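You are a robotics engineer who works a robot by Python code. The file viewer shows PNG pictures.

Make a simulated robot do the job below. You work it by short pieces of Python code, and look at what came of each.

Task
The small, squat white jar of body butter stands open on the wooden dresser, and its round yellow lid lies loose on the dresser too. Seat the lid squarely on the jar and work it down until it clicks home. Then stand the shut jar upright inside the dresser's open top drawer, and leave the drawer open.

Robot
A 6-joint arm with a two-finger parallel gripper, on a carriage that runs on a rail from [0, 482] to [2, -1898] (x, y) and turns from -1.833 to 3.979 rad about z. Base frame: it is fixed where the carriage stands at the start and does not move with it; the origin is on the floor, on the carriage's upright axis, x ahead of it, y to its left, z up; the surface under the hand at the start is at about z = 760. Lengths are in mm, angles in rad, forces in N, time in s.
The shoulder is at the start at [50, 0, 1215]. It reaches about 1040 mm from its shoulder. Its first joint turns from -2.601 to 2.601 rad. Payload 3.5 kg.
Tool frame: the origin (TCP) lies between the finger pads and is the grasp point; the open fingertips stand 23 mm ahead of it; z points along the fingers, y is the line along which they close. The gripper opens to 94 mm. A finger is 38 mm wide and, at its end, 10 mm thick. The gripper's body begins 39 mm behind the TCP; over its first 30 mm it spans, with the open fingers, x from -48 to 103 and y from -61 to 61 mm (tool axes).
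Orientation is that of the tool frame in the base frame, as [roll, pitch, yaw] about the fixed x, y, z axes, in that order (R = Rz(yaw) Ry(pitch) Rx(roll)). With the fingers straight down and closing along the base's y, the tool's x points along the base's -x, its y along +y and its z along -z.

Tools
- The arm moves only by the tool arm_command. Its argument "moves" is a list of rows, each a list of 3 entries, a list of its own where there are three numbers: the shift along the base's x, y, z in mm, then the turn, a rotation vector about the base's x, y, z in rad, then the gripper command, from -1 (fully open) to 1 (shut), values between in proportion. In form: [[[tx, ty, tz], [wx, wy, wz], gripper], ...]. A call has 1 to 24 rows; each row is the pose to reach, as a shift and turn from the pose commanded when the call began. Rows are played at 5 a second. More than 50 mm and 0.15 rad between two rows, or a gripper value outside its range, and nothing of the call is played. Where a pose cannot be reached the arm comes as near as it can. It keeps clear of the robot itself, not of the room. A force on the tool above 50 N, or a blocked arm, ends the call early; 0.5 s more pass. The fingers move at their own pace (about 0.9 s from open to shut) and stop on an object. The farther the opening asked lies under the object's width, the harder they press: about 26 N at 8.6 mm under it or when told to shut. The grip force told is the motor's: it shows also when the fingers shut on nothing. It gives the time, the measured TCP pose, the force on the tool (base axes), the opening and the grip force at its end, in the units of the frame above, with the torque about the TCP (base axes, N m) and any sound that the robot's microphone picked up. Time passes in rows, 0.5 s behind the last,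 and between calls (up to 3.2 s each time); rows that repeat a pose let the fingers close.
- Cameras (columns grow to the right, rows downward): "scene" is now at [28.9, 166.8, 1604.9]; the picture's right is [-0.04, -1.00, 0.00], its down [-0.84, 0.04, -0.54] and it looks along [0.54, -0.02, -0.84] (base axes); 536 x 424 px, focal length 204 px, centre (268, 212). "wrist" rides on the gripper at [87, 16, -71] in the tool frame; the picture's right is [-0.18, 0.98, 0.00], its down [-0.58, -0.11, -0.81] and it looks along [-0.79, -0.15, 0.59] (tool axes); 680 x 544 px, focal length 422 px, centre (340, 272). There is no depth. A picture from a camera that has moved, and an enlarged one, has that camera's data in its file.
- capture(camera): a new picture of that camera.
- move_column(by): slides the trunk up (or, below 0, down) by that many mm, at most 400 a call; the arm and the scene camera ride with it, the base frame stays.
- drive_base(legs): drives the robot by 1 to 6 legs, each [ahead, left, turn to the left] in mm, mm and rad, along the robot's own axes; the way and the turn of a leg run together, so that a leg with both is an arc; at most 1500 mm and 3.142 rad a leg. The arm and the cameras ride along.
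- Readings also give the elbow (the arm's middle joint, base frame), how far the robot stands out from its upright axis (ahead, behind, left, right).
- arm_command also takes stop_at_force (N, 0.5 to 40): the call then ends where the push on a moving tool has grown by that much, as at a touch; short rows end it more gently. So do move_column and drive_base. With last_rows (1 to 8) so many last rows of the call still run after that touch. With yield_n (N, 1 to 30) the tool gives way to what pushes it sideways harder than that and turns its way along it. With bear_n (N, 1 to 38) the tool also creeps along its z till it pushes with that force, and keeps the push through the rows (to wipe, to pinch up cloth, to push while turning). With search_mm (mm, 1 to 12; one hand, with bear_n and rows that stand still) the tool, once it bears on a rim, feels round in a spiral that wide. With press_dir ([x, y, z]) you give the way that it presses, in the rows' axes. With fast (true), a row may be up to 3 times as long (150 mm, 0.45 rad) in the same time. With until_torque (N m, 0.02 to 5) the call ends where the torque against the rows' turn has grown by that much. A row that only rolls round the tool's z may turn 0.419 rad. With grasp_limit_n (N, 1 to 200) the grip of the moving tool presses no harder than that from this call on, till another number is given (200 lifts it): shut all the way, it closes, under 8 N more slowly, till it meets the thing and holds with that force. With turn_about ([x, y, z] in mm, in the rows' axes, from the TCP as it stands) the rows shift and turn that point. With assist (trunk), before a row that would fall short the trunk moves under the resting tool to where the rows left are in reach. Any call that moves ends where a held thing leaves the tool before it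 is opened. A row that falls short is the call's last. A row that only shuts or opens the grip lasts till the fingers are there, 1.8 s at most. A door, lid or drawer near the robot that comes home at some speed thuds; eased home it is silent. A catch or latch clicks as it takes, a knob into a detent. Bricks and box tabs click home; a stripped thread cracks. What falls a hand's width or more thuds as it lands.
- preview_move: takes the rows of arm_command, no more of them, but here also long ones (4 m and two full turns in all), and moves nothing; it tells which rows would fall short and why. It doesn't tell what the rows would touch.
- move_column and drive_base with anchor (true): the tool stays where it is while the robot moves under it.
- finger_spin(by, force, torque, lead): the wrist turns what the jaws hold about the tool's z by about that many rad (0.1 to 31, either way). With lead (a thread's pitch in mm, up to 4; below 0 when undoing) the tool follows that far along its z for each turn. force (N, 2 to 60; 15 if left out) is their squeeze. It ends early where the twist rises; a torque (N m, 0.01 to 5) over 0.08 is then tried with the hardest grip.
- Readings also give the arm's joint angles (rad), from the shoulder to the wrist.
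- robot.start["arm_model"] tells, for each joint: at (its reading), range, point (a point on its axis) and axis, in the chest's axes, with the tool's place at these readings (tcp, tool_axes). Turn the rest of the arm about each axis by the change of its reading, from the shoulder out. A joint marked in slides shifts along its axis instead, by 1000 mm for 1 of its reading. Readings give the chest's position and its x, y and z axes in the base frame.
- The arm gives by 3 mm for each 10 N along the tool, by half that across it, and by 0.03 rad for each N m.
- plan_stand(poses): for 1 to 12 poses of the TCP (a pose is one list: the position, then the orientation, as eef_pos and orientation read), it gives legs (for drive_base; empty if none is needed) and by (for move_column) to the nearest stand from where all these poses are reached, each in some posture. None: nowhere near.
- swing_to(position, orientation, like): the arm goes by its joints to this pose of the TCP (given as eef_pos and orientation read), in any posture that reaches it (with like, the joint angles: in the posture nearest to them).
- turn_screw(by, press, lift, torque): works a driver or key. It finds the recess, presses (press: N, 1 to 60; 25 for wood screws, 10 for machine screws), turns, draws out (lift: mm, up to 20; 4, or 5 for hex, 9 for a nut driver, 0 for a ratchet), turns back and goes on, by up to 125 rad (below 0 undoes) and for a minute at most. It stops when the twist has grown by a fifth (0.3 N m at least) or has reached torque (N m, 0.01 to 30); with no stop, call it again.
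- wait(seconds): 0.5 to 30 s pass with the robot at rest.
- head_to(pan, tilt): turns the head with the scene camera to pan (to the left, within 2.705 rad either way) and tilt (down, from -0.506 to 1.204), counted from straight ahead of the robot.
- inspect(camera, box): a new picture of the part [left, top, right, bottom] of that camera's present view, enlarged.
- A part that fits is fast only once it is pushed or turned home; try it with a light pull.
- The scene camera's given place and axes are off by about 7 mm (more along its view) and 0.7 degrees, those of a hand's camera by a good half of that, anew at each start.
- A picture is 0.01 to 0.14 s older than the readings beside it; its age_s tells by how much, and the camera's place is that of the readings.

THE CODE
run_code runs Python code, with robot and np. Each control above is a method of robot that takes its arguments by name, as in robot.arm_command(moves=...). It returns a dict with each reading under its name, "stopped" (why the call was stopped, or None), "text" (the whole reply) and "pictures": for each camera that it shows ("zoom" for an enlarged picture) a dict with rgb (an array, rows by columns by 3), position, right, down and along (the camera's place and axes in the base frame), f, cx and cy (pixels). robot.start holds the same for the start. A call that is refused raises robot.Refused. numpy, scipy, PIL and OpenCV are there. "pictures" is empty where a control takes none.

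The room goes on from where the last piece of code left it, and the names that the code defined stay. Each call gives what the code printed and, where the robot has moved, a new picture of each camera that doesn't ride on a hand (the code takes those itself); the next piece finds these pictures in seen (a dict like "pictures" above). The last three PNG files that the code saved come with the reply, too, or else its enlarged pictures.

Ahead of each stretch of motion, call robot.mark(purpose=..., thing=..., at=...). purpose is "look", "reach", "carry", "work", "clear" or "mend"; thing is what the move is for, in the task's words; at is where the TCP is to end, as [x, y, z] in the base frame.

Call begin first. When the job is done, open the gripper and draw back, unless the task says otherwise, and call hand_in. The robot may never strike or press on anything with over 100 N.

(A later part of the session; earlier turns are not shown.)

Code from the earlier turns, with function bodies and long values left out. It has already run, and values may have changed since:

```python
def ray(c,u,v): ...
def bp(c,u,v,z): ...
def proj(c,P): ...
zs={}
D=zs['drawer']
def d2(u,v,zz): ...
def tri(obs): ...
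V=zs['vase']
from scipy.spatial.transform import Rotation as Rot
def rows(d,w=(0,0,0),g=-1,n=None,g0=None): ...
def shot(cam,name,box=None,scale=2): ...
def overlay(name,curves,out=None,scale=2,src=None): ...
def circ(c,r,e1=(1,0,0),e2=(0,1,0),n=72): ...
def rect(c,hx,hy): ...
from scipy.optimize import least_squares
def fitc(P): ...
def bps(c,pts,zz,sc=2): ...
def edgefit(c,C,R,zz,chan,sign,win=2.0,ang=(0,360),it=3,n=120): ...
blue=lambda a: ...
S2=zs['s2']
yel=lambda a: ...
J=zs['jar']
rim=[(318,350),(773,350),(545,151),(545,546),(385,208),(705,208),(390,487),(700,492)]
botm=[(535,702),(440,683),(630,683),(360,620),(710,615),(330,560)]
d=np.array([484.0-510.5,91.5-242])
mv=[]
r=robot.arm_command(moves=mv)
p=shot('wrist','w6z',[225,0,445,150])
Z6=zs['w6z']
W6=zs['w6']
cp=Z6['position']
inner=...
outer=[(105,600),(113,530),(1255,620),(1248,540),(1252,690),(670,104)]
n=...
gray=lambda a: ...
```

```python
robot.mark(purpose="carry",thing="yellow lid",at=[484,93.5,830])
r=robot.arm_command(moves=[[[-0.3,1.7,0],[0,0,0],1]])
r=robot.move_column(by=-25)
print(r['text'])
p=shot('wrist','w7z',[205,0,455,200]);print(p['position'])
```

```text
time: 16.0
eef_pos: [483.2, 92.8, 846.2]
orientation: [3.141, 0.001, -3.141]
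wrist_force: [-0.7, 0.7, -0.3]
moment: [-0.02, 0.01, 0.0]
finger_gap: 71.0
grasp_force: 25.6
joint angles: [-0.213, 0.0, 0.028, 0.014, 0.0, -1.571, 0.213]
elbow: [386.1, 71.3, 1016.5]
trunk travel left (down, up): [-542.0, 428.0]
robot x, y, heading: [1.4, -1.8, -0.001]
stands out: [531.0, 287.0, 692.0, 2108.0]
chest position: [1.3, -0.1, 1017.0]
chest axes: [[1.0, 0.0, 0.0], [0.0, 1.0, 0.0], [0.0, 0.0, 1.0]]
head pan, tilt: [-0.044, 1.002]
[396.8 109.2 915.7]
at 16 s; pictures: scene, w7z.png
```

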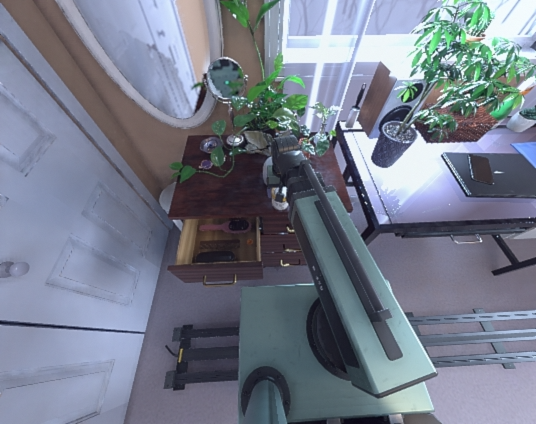

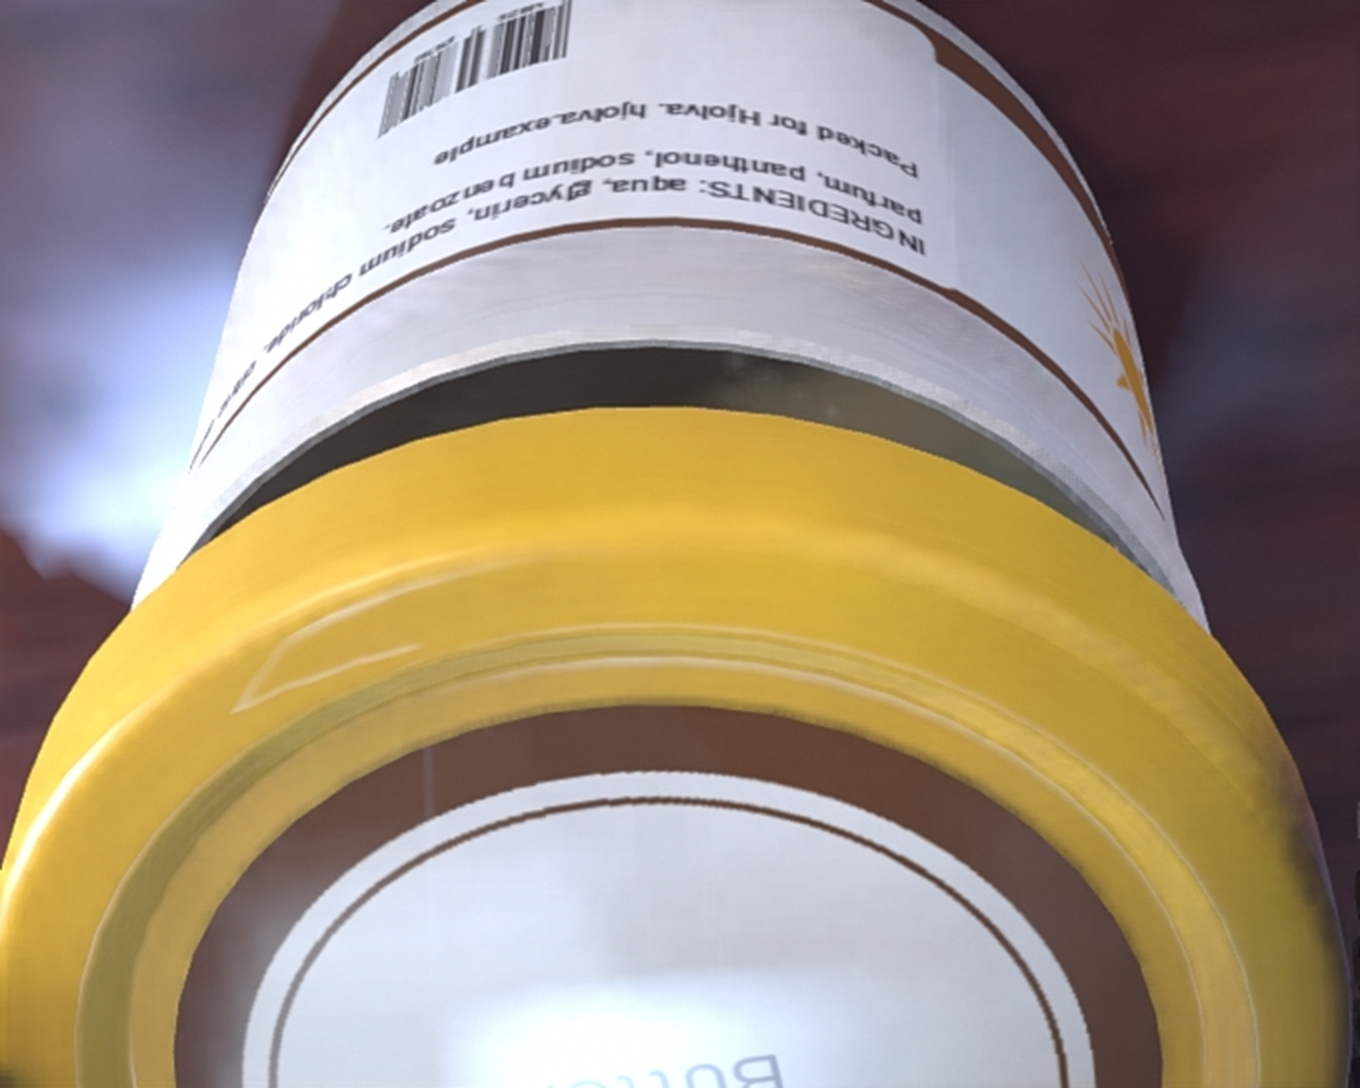

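```python
Z7=zs['w7z'];cp7=Z7['position']
np.set_printoptions(precision=2,suppress=True)
for h in (129,130,131,132,133):
    C,R,e,n=edgefit(Z6,cp[:2]+np.array([84.7,-17.9])*h/131.3,31.1*h/131.3,cp[2]-h,gray,1,0.6,(120,220))
    h7=h-25
    C0,R0,_=fitc(bps(Z7,[(670,348),(400,397),(250,497),(900,391),(1050,482)],cp7[2]-h7))
    C7,R7,e7,n=edgefit(Z7,C0,R0,cp7[2]-h7,gray,1,0.25,(128,212))
    print(h,C-cp[:2],R,e,'|',h7,C7-cp7[:2],R7,e7, C0-cp7[:2],R0)
for h in (94,94.5):
    C,R,e,n=edgefit(Z7,cp7[:2]+[84.9,-19.4],35.3,cp7[2]-h,yel,-1,1.0,(100,240));print('lid',h,C-cp7[:2],R,e)
```

```text
129 [ 83.12 -17.58] 30.59 0.02 | 104 [ 82.35 -19.21] 30.34 0.02 [ 82.17 -19.15] 30.2
130 [ 83.75 -17.71] 30.82 0.02 | 105 [ 83.13 -19.39] 30.62 0.02 [ 82.96 -19.33] 30.49
131 [ 84.4  -17.85] 31.06 0.02 | 106 [ 83.93 -19.58] 30.92 0.02 [ 83.75 -19.52] 30.78
132 [ 85.04 -17.98] 31.29 0.02 | 107 [ 84.72 -19.76] 31.21 0.02 [ 84.54 -19.7 ] 31.08
133 [ 85.69 -18.12] 31.53 0.02 | 108 [ 85.51 -19.95] 31.5 0.02 [ 85.33 -19.88] 31.37
lid 94 [ 84.52 -19.36] 35.12 0.03
lid 94.5 [ 84.97 -19.47] 35.31 0.03
at 16 s; pictures: none, as the robot has not moved
```

```python
r=robot.move_column(by=-22,stop_at_force=5)
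print(r['text'])
p=shot('wrist','w8');print(p['position'])
shot('scene','s8',[255,165,305,217]);
```

```text
time: 17.8
eef_pos: [484.2, 92.2, 828.1]
orientation: [3.141, 0.001, -3.141]
wrist_force: [-0.7, 0.3, -1.5]
moment: [0.04, -0.01, -0.01]
finger_gap: 71.0
grasp_force: 25.8
joint angles: [-0.211, 0.0, 0.028, 0.016, 0.0, -1.571, 0.211]
elbow: [384.4, 75.8, 998.7]
trunk travel left (down, up): [-526.0, 444.0]
robot x, y, heading: [1.4, -1.8, -0.001]
stands out: [531.0, 287.0, 692.0, 2108.0]
chest position: [-0.1, 0.4, 1002.0]
chest axes: [[1.0, 0.0, 0.0], [0.0, 1.0, 0.0], [0.0, 0.0, 1.0]]
head pan, tilt: [-0.044, 1.002]
heard: snap
stopped: the force on the tool changed by as much as was asked; the commanded pose is now the measured one
[396.9 110.  899. ]
at 18 s; pictures: scene, w8.png, s8.png
```

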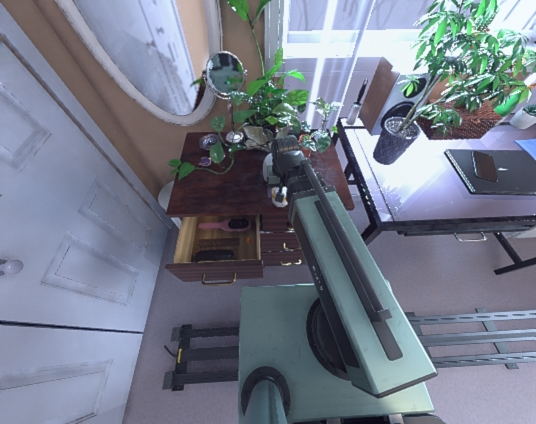

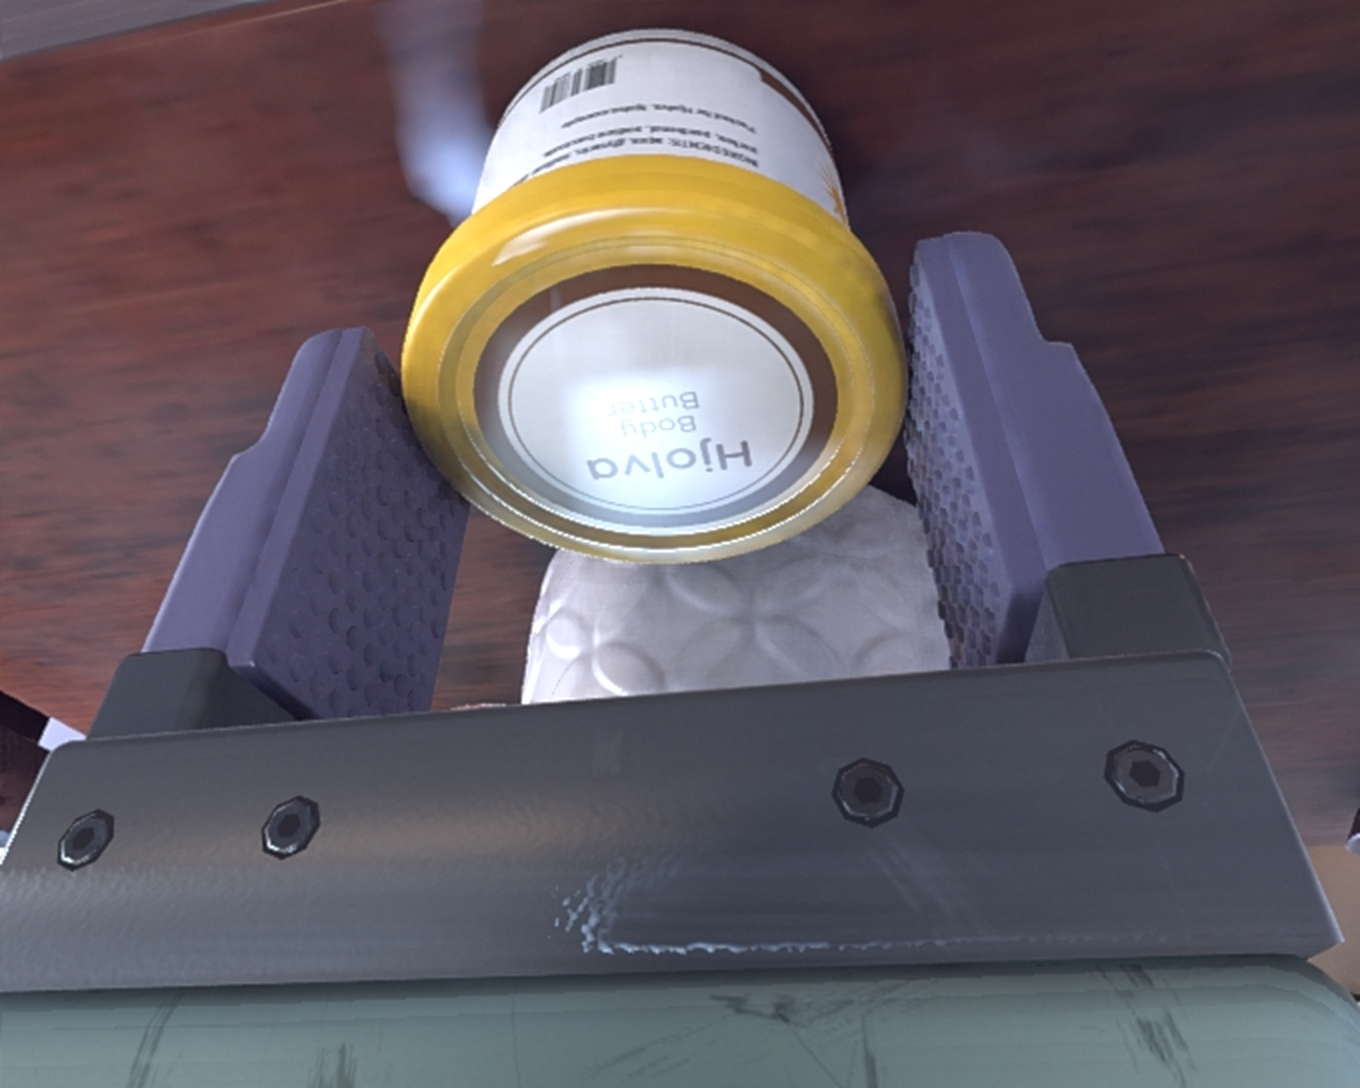

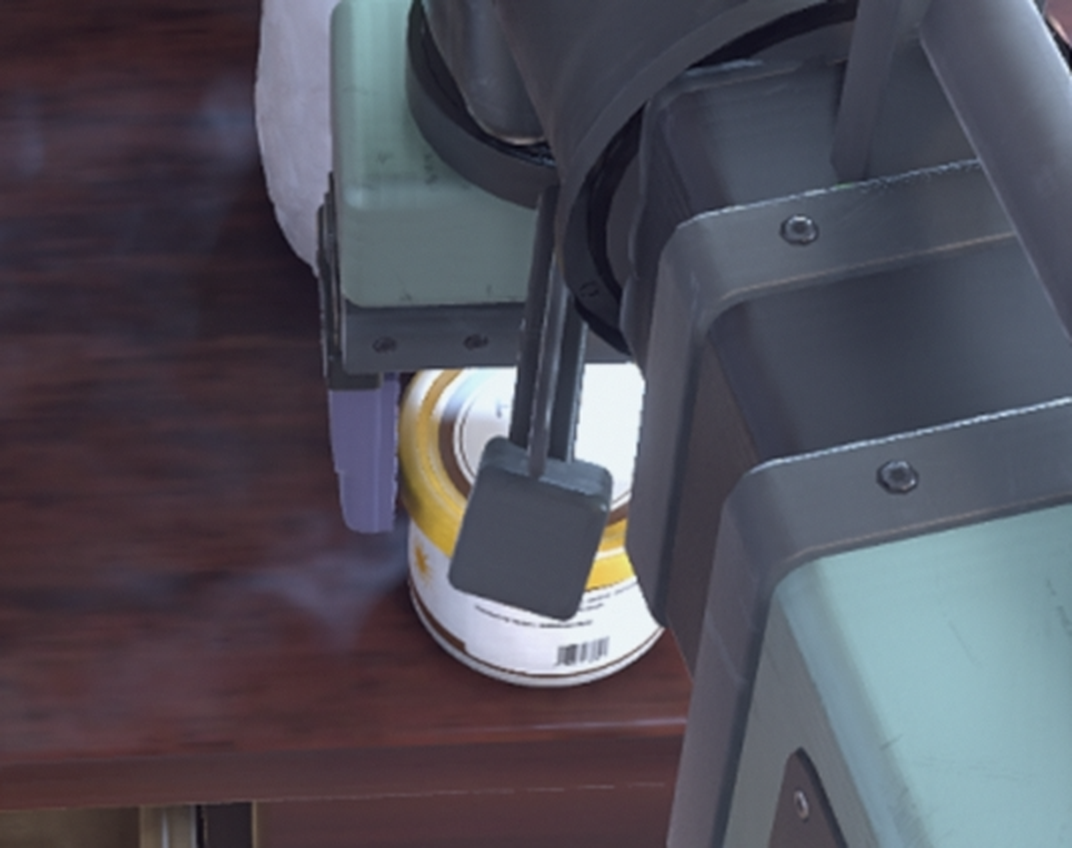

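```python
robot.mark(purpose="work",thing="yellow lid",at=[484,93,825])
r=robot.move_column(by=-5,stop_at_force=18)
print(r['text'])
p=shot('wrist','w9');print(p['position'])
```

```text
time: 18.8
eef_pos: [482.9, 93.6, 825.8]
orientation: [3.141, 0.001, -3.141]
wrist_force: [0.5, 0.9, -1.1]
moment: [0.01, 0.04, 0.03]
finger_gap: 71.0
grasp_force: 26.2
joint angles: [-0.211, 0.0, 0.028, 0.016, 0.0, -1.571, 0.211]
elbow: [384.6, 73.0, 998.3]
trunk travel left (down, up): [-525.0, 445.0]
robot x, y, heading: [1.4, -1.8, -0.001]
stands out: [531.0, 287.0, 692.0, 2108.0]
chest position: [-0.7, -0.4, 998.9]
chest axes: [[1.0, 0.0, 0.0001], [0.0, 1.0, 0.0], [-0.0001, 0.0, 1.0]]
head pan, tilt: [-0.044, 1.002]
stopped: the force on the tool changed by as much as was asked; the commanded pose is now the measured one
[394.9 110.3 898.5]
at 19 s; pictures: scene, w9.png
```

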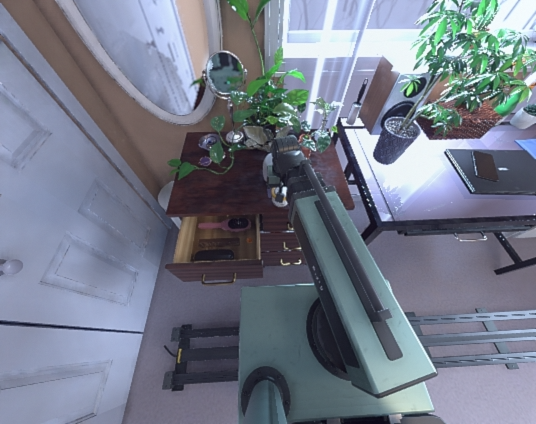

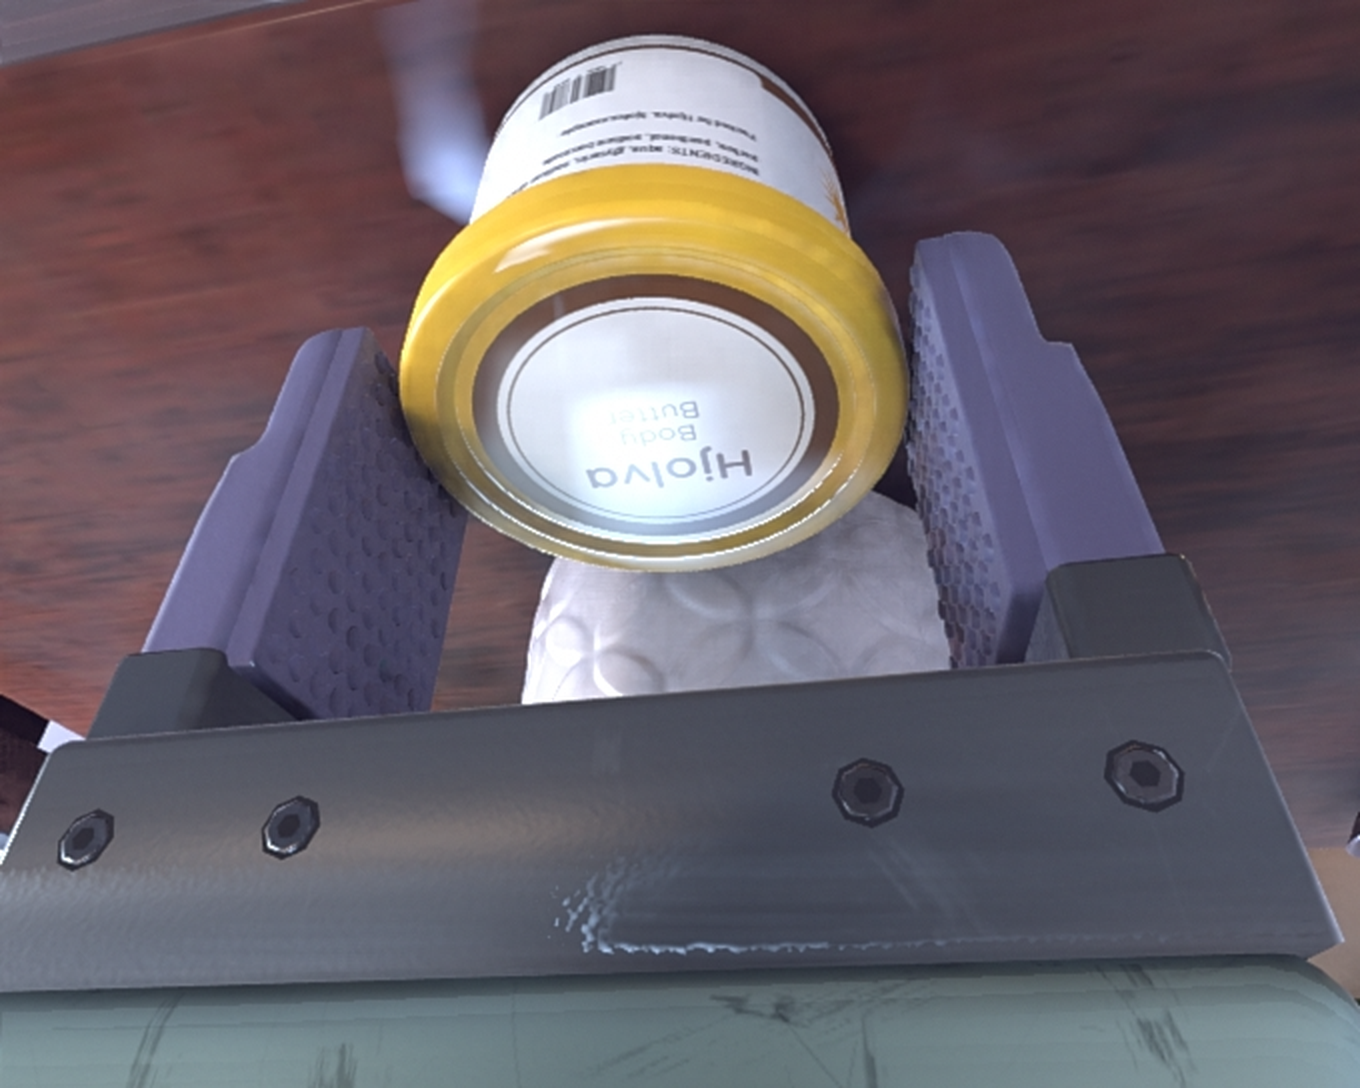

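```python
robot.mark(purpose="carry",thing="shut jar of body butter",at=[348,242,643])
r=robot.move_column(by=25)
print(r['text'])
p=shot('wrist','w10');print(p['position'])
shot('scene','s10',[160,195,280,290]);
shot('scene','s10b',[220,212,275,268]);
```

```text
time: 19.8
eef_pos: [484.7, 92.3, 853.0]
orientation: [3.141, 0.001, -3.141]
wrist_force: [-0.1, -0.6, -1.8]
moment: [0.01, -0.01, 0.01]
finger_gap: 71.0
grasp_force: 26.0
joint angles: [-0.211, 0.0, 0.028, 0.016, 0.0, -1.571, 0.211]
elbow: [384.5, 71.1, 1026.9]
trunk travel left (down, up): [-550.0, 420.0]
robot x, y, heading: [1.4, -1.8, -0.001]
stands out: [532.0, 287.0, 692.0, 2108.0]
chest position: [-0.1, -0.9, 1025.7]
chest axes: [[1.0, 0.0, -0.0001], [0.0, 1.0, 0.0], [0.0001, 0.0, 1.0]]
head pan, tilt: [-0.044, 1.002]
[397.2 109.7 924. ]
at 20 s; pictures: scene, w10.png, s10.png, s10b.png
```

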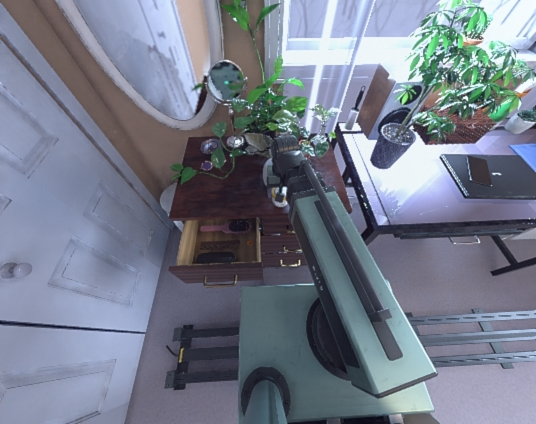

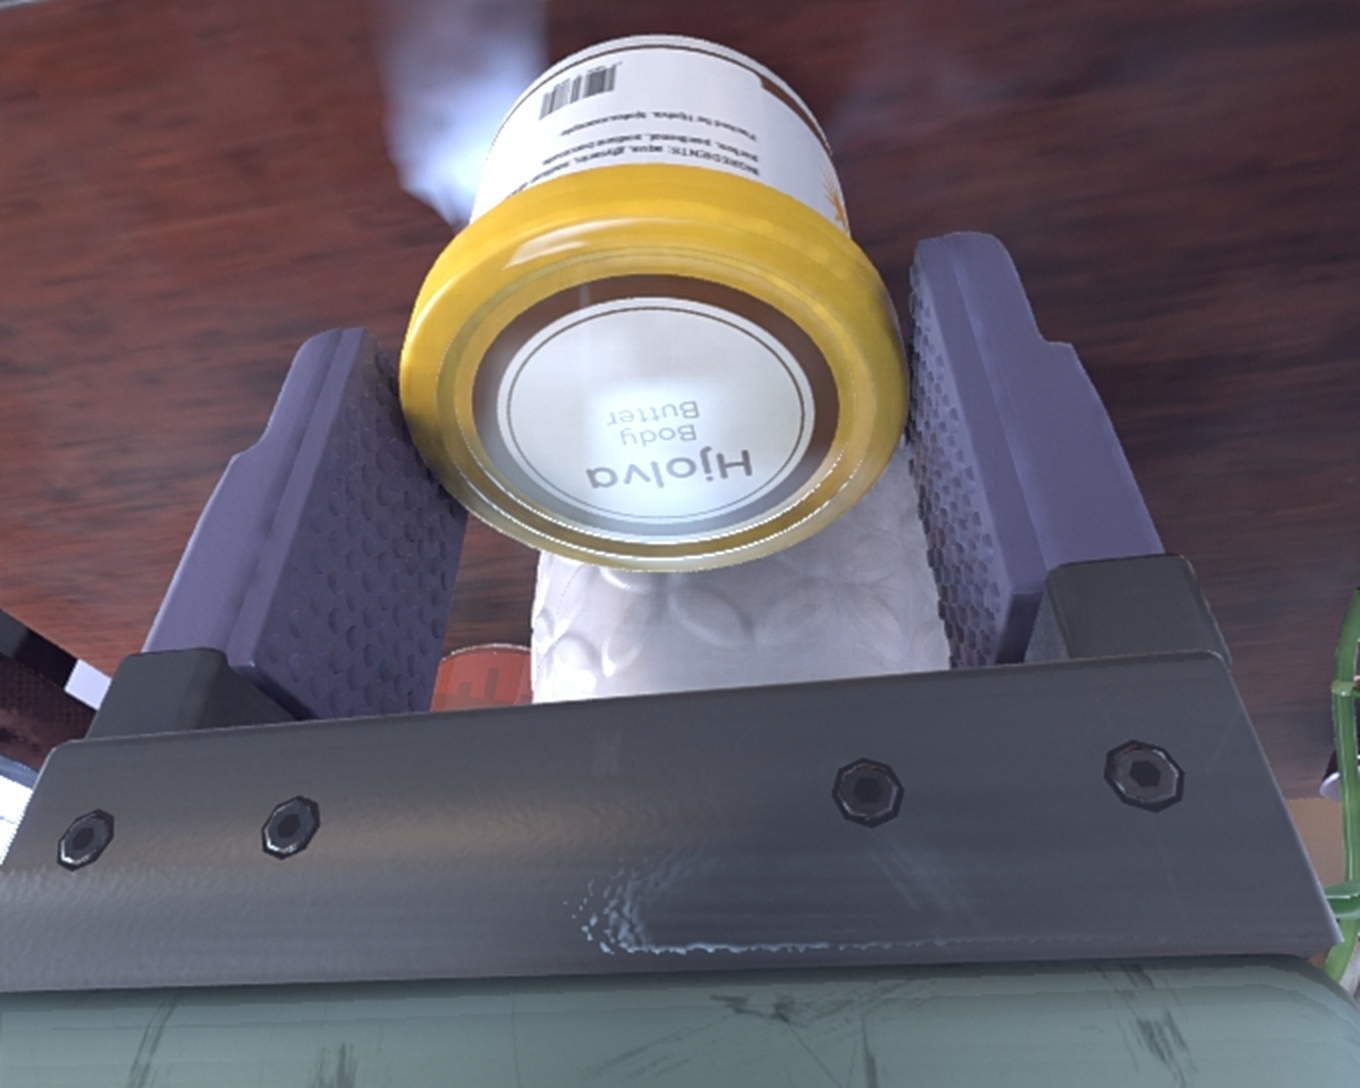

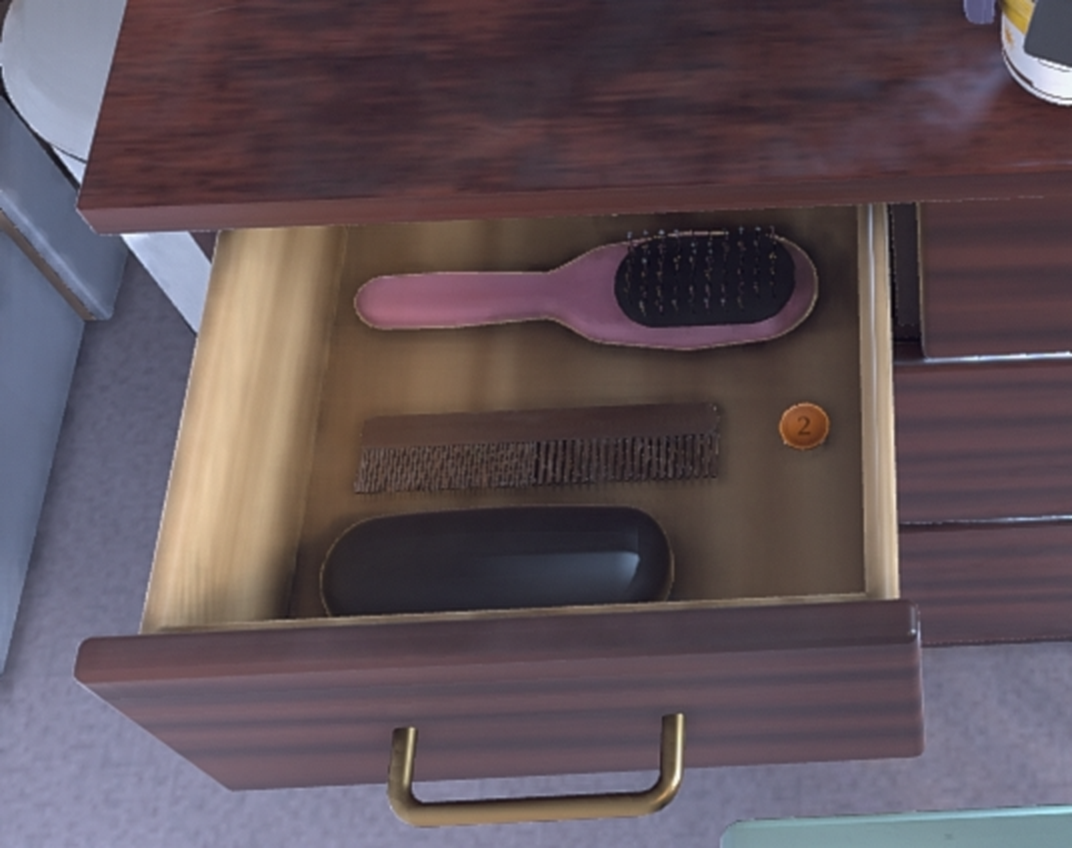

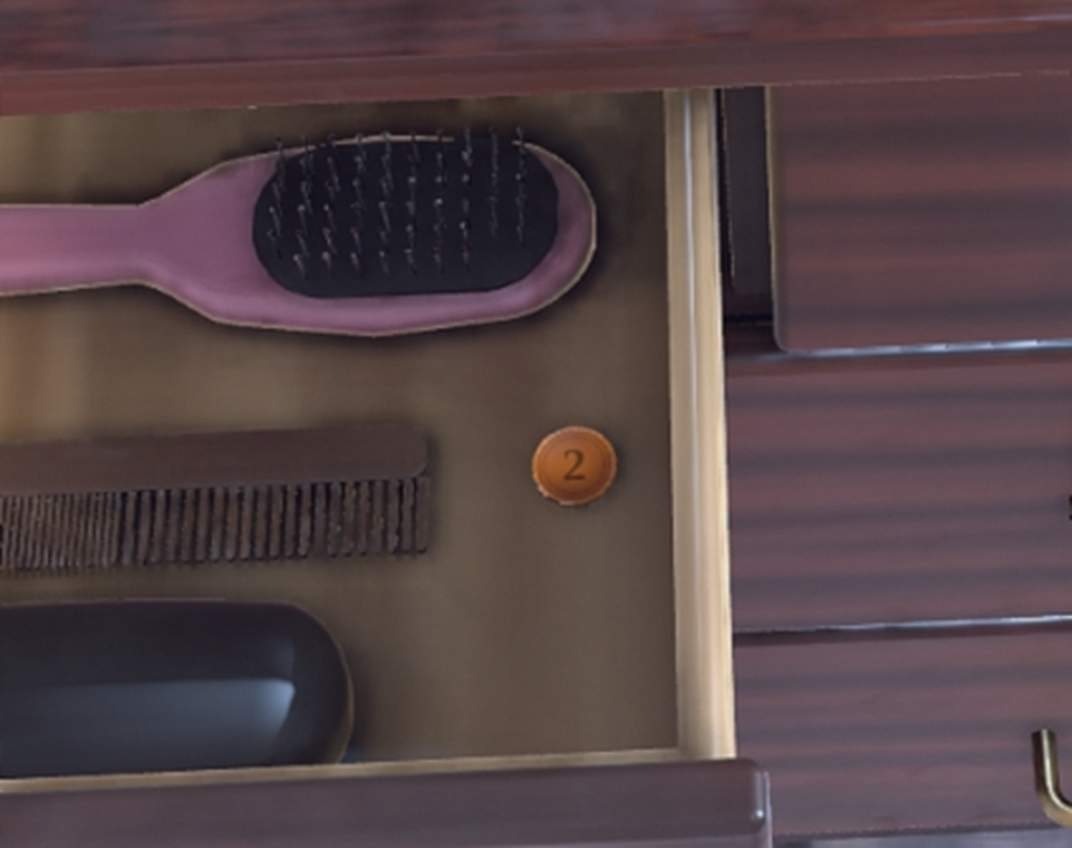

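```python
def corr(c,x):
    c2=dict(c);R=Rot.from_rotvec(x[3:]).as_matrix()
    c2['position']=np.array(c['position'])+x[:3]
    for k in('right','down','along'): c2[k]=R@np.array(c[k])
    return c2
wc=np.array([2.3,3.1,-2])
obs=[(zs['lid'],proj(zs['lid'],[505.3,251.7,770]),[510.8,242.4,766.5],.7),
     (S2,np.array([569,275.5])/2,[510.8,242.4,766.5],.7),
     (J,proj(J,[478.8,100.8,810]),[484,93.1,807.5],.7),
     (V,np.array([60,600])/2,np.array([647.8,291.6,769.2])+wc,2.5),
     (V,np.array([345,437])/2,np.array([593.5,169.2,931.2])+wc,2.5),
     (V,np.array([488,552])/2,np.array([561.2,120.7,903.4])+wc,2.5),
     (zs['s6'],np.array([401,451])/2,[484-18,91.5+35.5,869.5-23],1.5)]
def res(x):
    o=[]
    for c,q,P,s in obs:
        c2=corr(c,x);dd=(np.array(P)-c2['position'])@c2['along']
        o+=list((proj(c2,P)-q)*dd/c['f']/s)
    return np.r_[o,x[:3]/6,x[3:]/0.01]
X=least_squares(res,np.zeros(6),x_scale=[1,1,1,.001,.001,.001]).x
print(X[:3],np.degrees(X[3:]),res(X))
Dc=corr(D,X);A=corr(zs['s10'],X);B=corr(zs['s10b'],X)
def t2(a,b,c=A): return tri([(Dc,a[0]/2,a[1]/2),(c,b[0]/2,b[1]/2)])
print('coin',t2((818,336),(574,465),B))
print('comb corner',t2((719,399),(427,552),B))
print('inner corner R',t2((891,555),(679,748),B),'outer L',t2((100,606),(141,633)))
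print('panel',t2((42,613),(80,641)),'top corner',t2((22,126),(77,207)))
print('case end',t2((672,507),(354,712),B))
for zz in (700,710): print('right wall',zz,bps(B,[(664,92),(679,748),(690,92),(709,755)],zz), 'front',bps(B,[(10,779),(670,749)],zz))
print('case',bps(B,[(354,712),(345,660),(325,625),(290,604),(200,600),(342,760)],592))
print('top edge',bps(B,[(10,71),(1060,20)],759))
print(robot.preview_move(moves=[[[-136,209,0],[0,0,-np.pi/2],1]])['text'])
```

```text
[ 5.88 -5.44 -6.99] [-0.17 -0.09 -0.09] [ 0.45  0.16  0.75  0.2  -0.76 -0.18 -0.26 -0.29 -0.4   0.05 -0.56  0.33
  0.02 -0.5   0.98 -0.91 -1.16 -0.3  -0.16 -0.15]
coin (array([414.14, 221.86, 568.92]), [0.2, 0.2])
comb corner (array([383.86, 263.37, 580.09]), [0.2, 0.2])
inner corner R (array([281.45, 187.67, 699.74]), [0.0, 0.0]) outer L (array([273.02, 468.98, 712.05]), [0.6, 0.6])
panel (array([266.82, 484.49, 726.44]), [0.5, 0.5]) top corner (array([437.91, 508.31, 762.51]), [0.0, 0.0])
case end (array([342.25, 284.03, 566.66]), [0.0, 0.0])
right wall 700 [[462.12 188.83 700.  ]
 [281.36 187.67 700.  ]
 [461.82 181.87 700.  ]
 [279.35 180.63 700.  ]] front [[280.79 344.54 700.  ]
 [281.21 189.79 700.  ]]
right wall 710 [[456.09 188.44 710.  ]
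 [277.88 187.3  710.  ]
 [455.79 181.58 710.  ]
 [275.9  180.36 710.  ]] front [[277.32 341.95 710.  ]
 [277.74 189.39 710.  ]]
case [[332.99 280.37 592.  ]
 [348.01 283.46 592.  ]
 [358.45 289.45 592.  ]
 [365.06 299.49 592.  ]
 [367.35 324.65 592.  ]
 [319.61 283.07 592.  ]]
top edge [[439.54 347.3  759.  ]
 [443.19  87.73 759.  ]]
every row is in reach
at 20 s; pictures: scene
```

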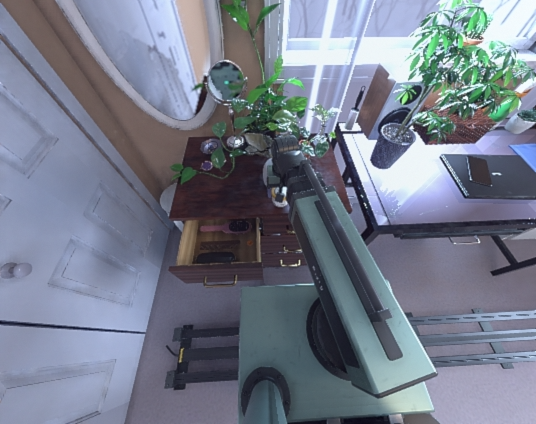

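```python
robot.mark(purpose="carry",thing="shut jar of body butter",at=[348,241,641])
r=robot.drive_base(legs=[[0,-60,0]],anchor=True)
print(r['text'])
p0=np.array(r['eef_pos'])
mv=rows([348-p0[0],241.5-p0[1],0],[0,0,-np.pi/2],g=1,n=17)
pv=robot.preview_move(moves=mv)['text'];print(pv)
if 'every row' in pv and r['stopped'] is None:
    r=robot.arm_command(moves=mv)
    print(r['text'])
    shot('wrist','w11');shot('scene','s11',[150,165,280,290]);
```

```text
time: 21.7
eef_pos: [484.9, 91.9, 852.9]
orientation: [3.141, 0.001, 3.14]
wrist_force: [0.7, -0.3, -1.2]
moment: [-0.02, -0.01, 0.03]
finger_gap: 71.0
grasp_force: 25.9
joint angles: [-0.34, 0.0, 0.037, 0.023, 0.0, -1.571, 0.34]
elbow: [385.9, 59.6, 1023.7]
trunk travel left (down, up): [-550.0, 420.0]
robot x, y, heading: [0.9, -60.9, -0.004]
stands out: [532.0, 287.0, 752.0, 2049.0]
chest position: [0.5, -60.0, 1025.5]
chest axes: [[1.0, -0.0016, -0.0001], [0.0016, 1.0, -0.0001], [0.0001, 0.0001, 1.0]]
head pan, tilt: [-0.044, 1.002]
every row is in reach
time: 25.8
eef_pos: [346.1, 241.4, 853.2]
orientation: [3.139, -0.003, 1.573]
wrist_force: [-0.9, 0.0, -1.0]
moment: [-0.01, 0.0, -0.02]
finger_gap: 71.0
grasp_force: 25.7
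joint angles: [-0.796, 0.0, 0.017, 0.005, 0.0, -1.569, 2.361]
elbow: [276.3, 172.1, 1026.8]
joints allow a turn about the tool's z of: [0.524, -5.236]
trunk travel left (down, up): [-550.0, 420.0]
robot x, y, heading: [0.9, -61.1, -0.004]
stands out: [398.0, 287.0, 752.0, 2048.0]
chest position: [0.5, -60.2, 1025.9]
chest axes: [[1.0, -0.0016, -0.0001], [0.0016, 1.0, 0.0], [0.0001, 0.0, 1.0]]
head pan, tilt: [-0.044, 1.002]
at 26 s; pictures: scene, w11.png, s11.png
```

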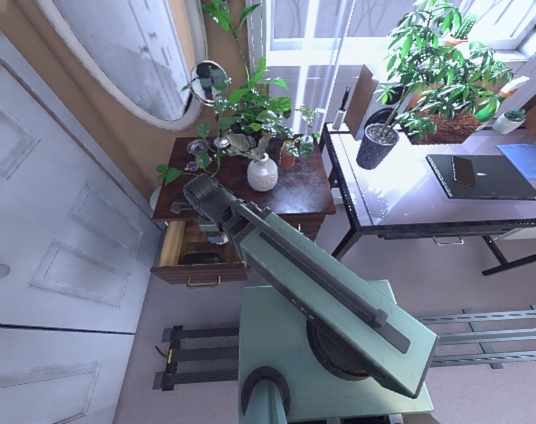

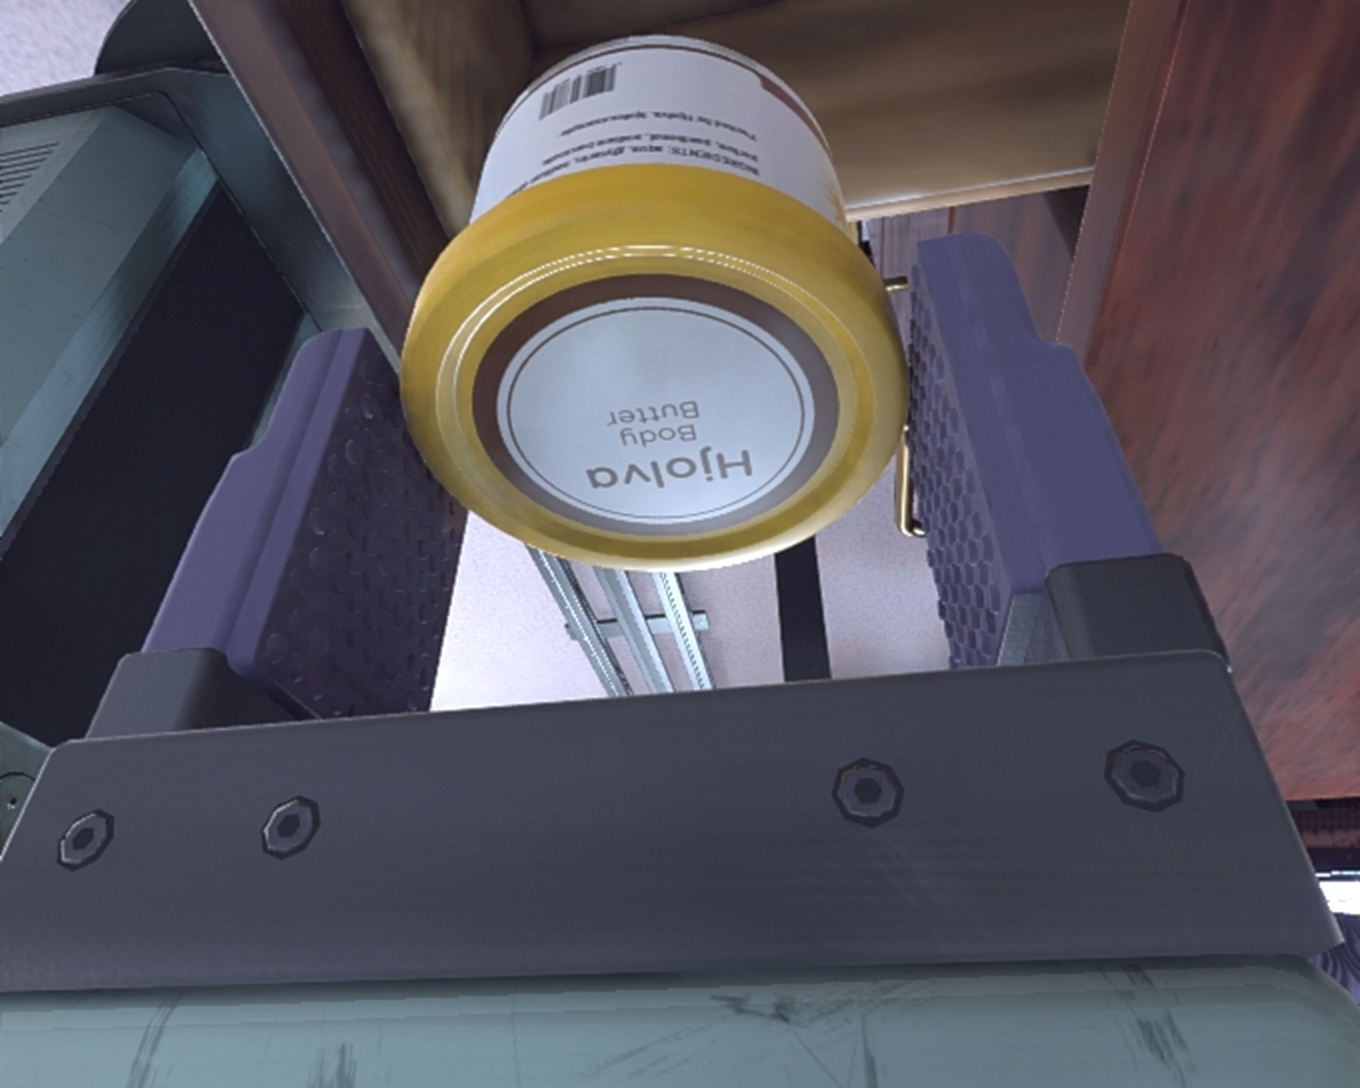

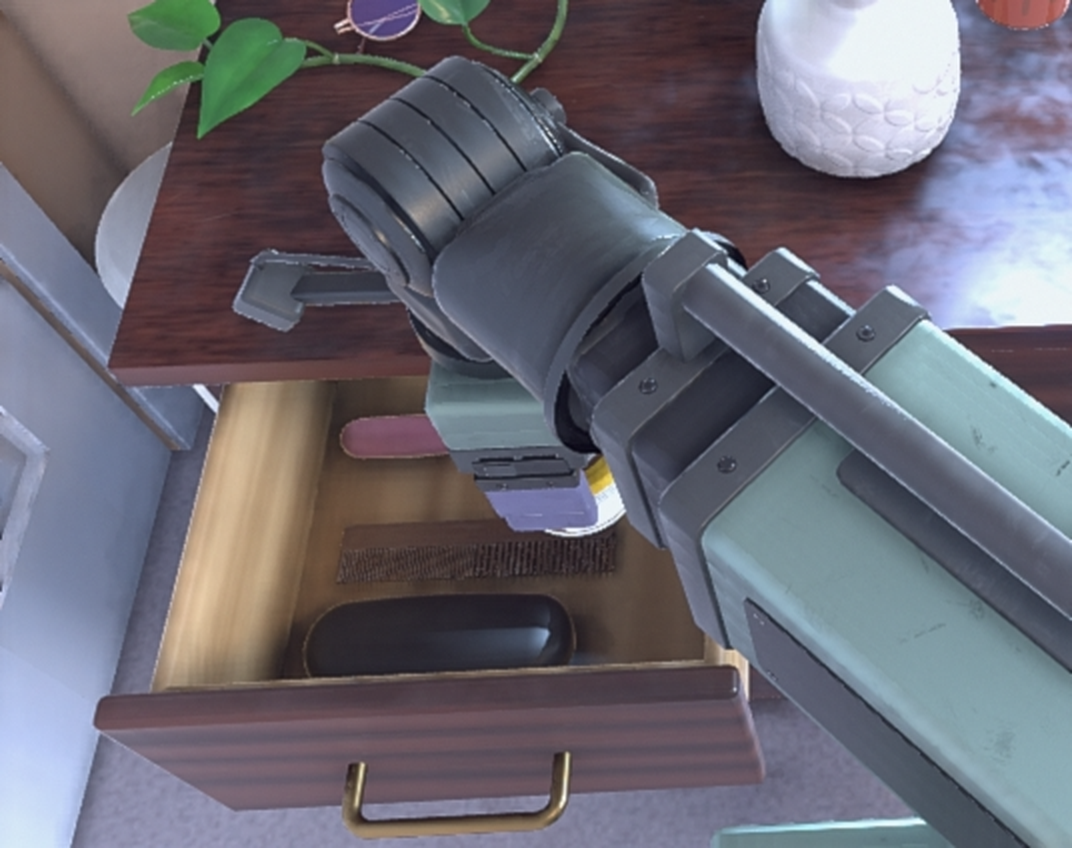

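```python
W11=zs['w11'];wc2=np.array([3.1,-2.3,-2]);print(W11['position'])
for zz in (702,712):
    print(zz,'right wall',bps(W11,[(850,206),(1092,167)],zz)+wc2,'front inner',bps(W11,[(365,5),(465,200)],zz)+wc2)
for zz in (570,580): print('floor corner',bps(W11,[(533,48),(780,5)],zz)+wc2)
print('top edge',bps(W11,[(1180,5),(1088,360)],761)+wc2)
S11=corr(zs['s11'],X)
print('comb corner',tri([(Dc,719/2,399/2),(B,427/2,552/2),(S11,613/2,572/2)]))
print('inner corner',tri([(Dc,891/2,555/2),(B,679/2,748/2),(S11,704/2,659/2)]))
print('case end',bps(S11,[(577,634)],592))
c=[347.5,241.5]
overlay('s11',[(circ(c+[574],32),(0,255,0)),(circ(c+[785],31),(255,0,0)),(np.array([[c[0]-61,c[1]-48,705],[c[0]+61,c[1]-48,705],[c[0]+61,c[1]+103,705],[c[0]-61,c[1]+103,705]]),(255,255,0))],src=S11)
```

```text
[362.  328.2 924.7]
702 right wall [[388.6  180.73 700.  ]
 [454.83 180.47 700.  ]] front inner [[276.15 254.79 700.  ]
 [280.25 202.73 700.  ]]
712 right wall [[387.55 187.25 710.  ]
 [450.8  187.   710.  ]] front inner [[280.14 257.98 710.  ]
 [284.06 208.26 710.  ]]
floor corner [[281.17 186.39 568.  ]
 [378.21 184.01 568.  ]]
floor corner [[283.54 190.32 578.  ]
 [377.84 188.01 578.  ]]
top edge [[440.11 247.66 759.  ]
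 [440.59 165.14 759.  ]]
comb corner (array([386.14, 264.03, 573.7 ]), [0.2, 0.4, 0.3])
inner corner (array([279.49, 187.53, 706.23]), [0.2, 0.3, 0.2])
case end [[338.64 279.77 592.  ]]
at 26 s; pictures: s11_o.png
```

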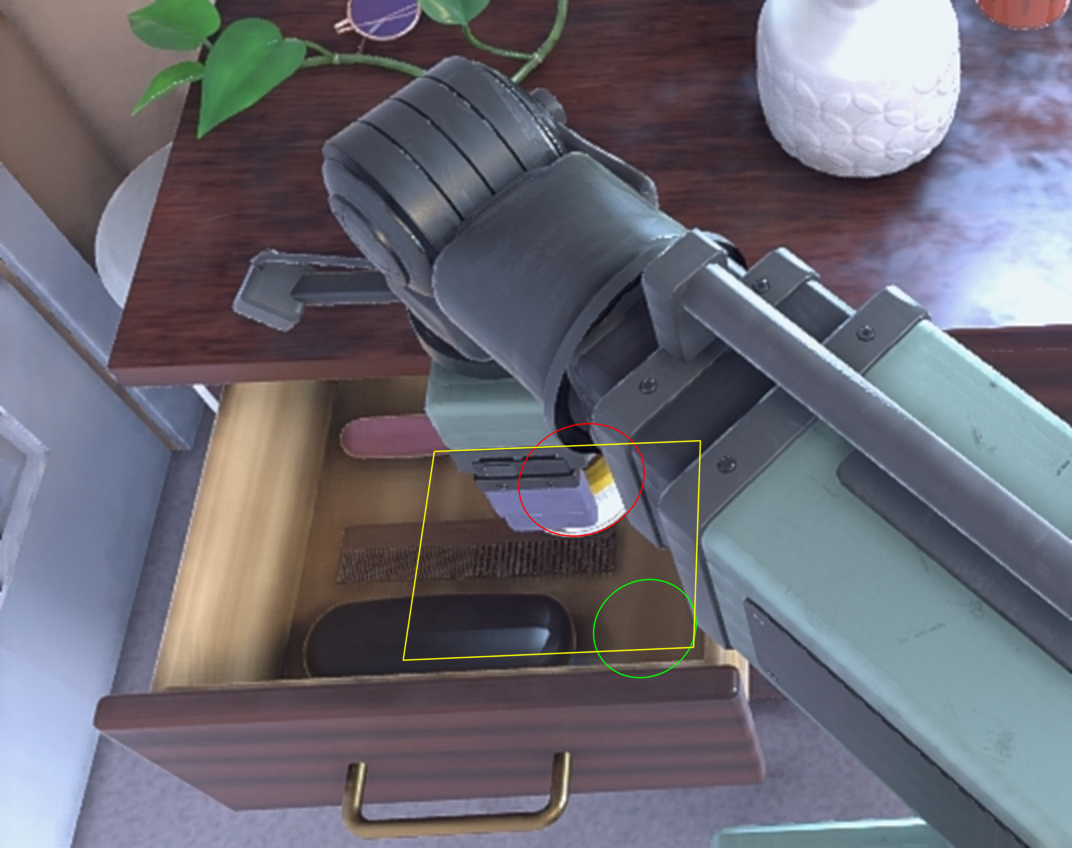

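```python
r=robot.move_column(by=-160)
print(r['text'])
shot('wrist','w12');shot('scene','s12',[140,165,270,290]);
```

```text
time: 28.1
eef_pos: [347.8, 242.2, 694.1]
orientation: [3.14, -0.001, 1.565]
wrist_force: [-0.3, 0.2, -1.2]
moment: [-0.03, -0.04, 0.04]
finger_gap: 71.0
grasp_force: 25.8
joint angles: [-0.796, 0.0, 0.017, 0.005, 0.0, -1.569, 2.37]
elbow: [278.2, 170.4, 864.3]
trunk travel left (down, up): [-390.0, 580.0]
robot x, y, heading: [0.9, -61.1, -0.004]
stands out: [399.0, 287.0, 752.0, 2048.0]
chest position: [0.4, -60.0, 867.0]
chest axes: [[1.0, -0.0016, -0.0001], [0.0016, 1.0, 0.0], [0.0001, 0.0, 1.0]]
head pan, tilt: [-0.044, 1.002]
at 28 s; pictures: scene, w12.png, s12.png
```

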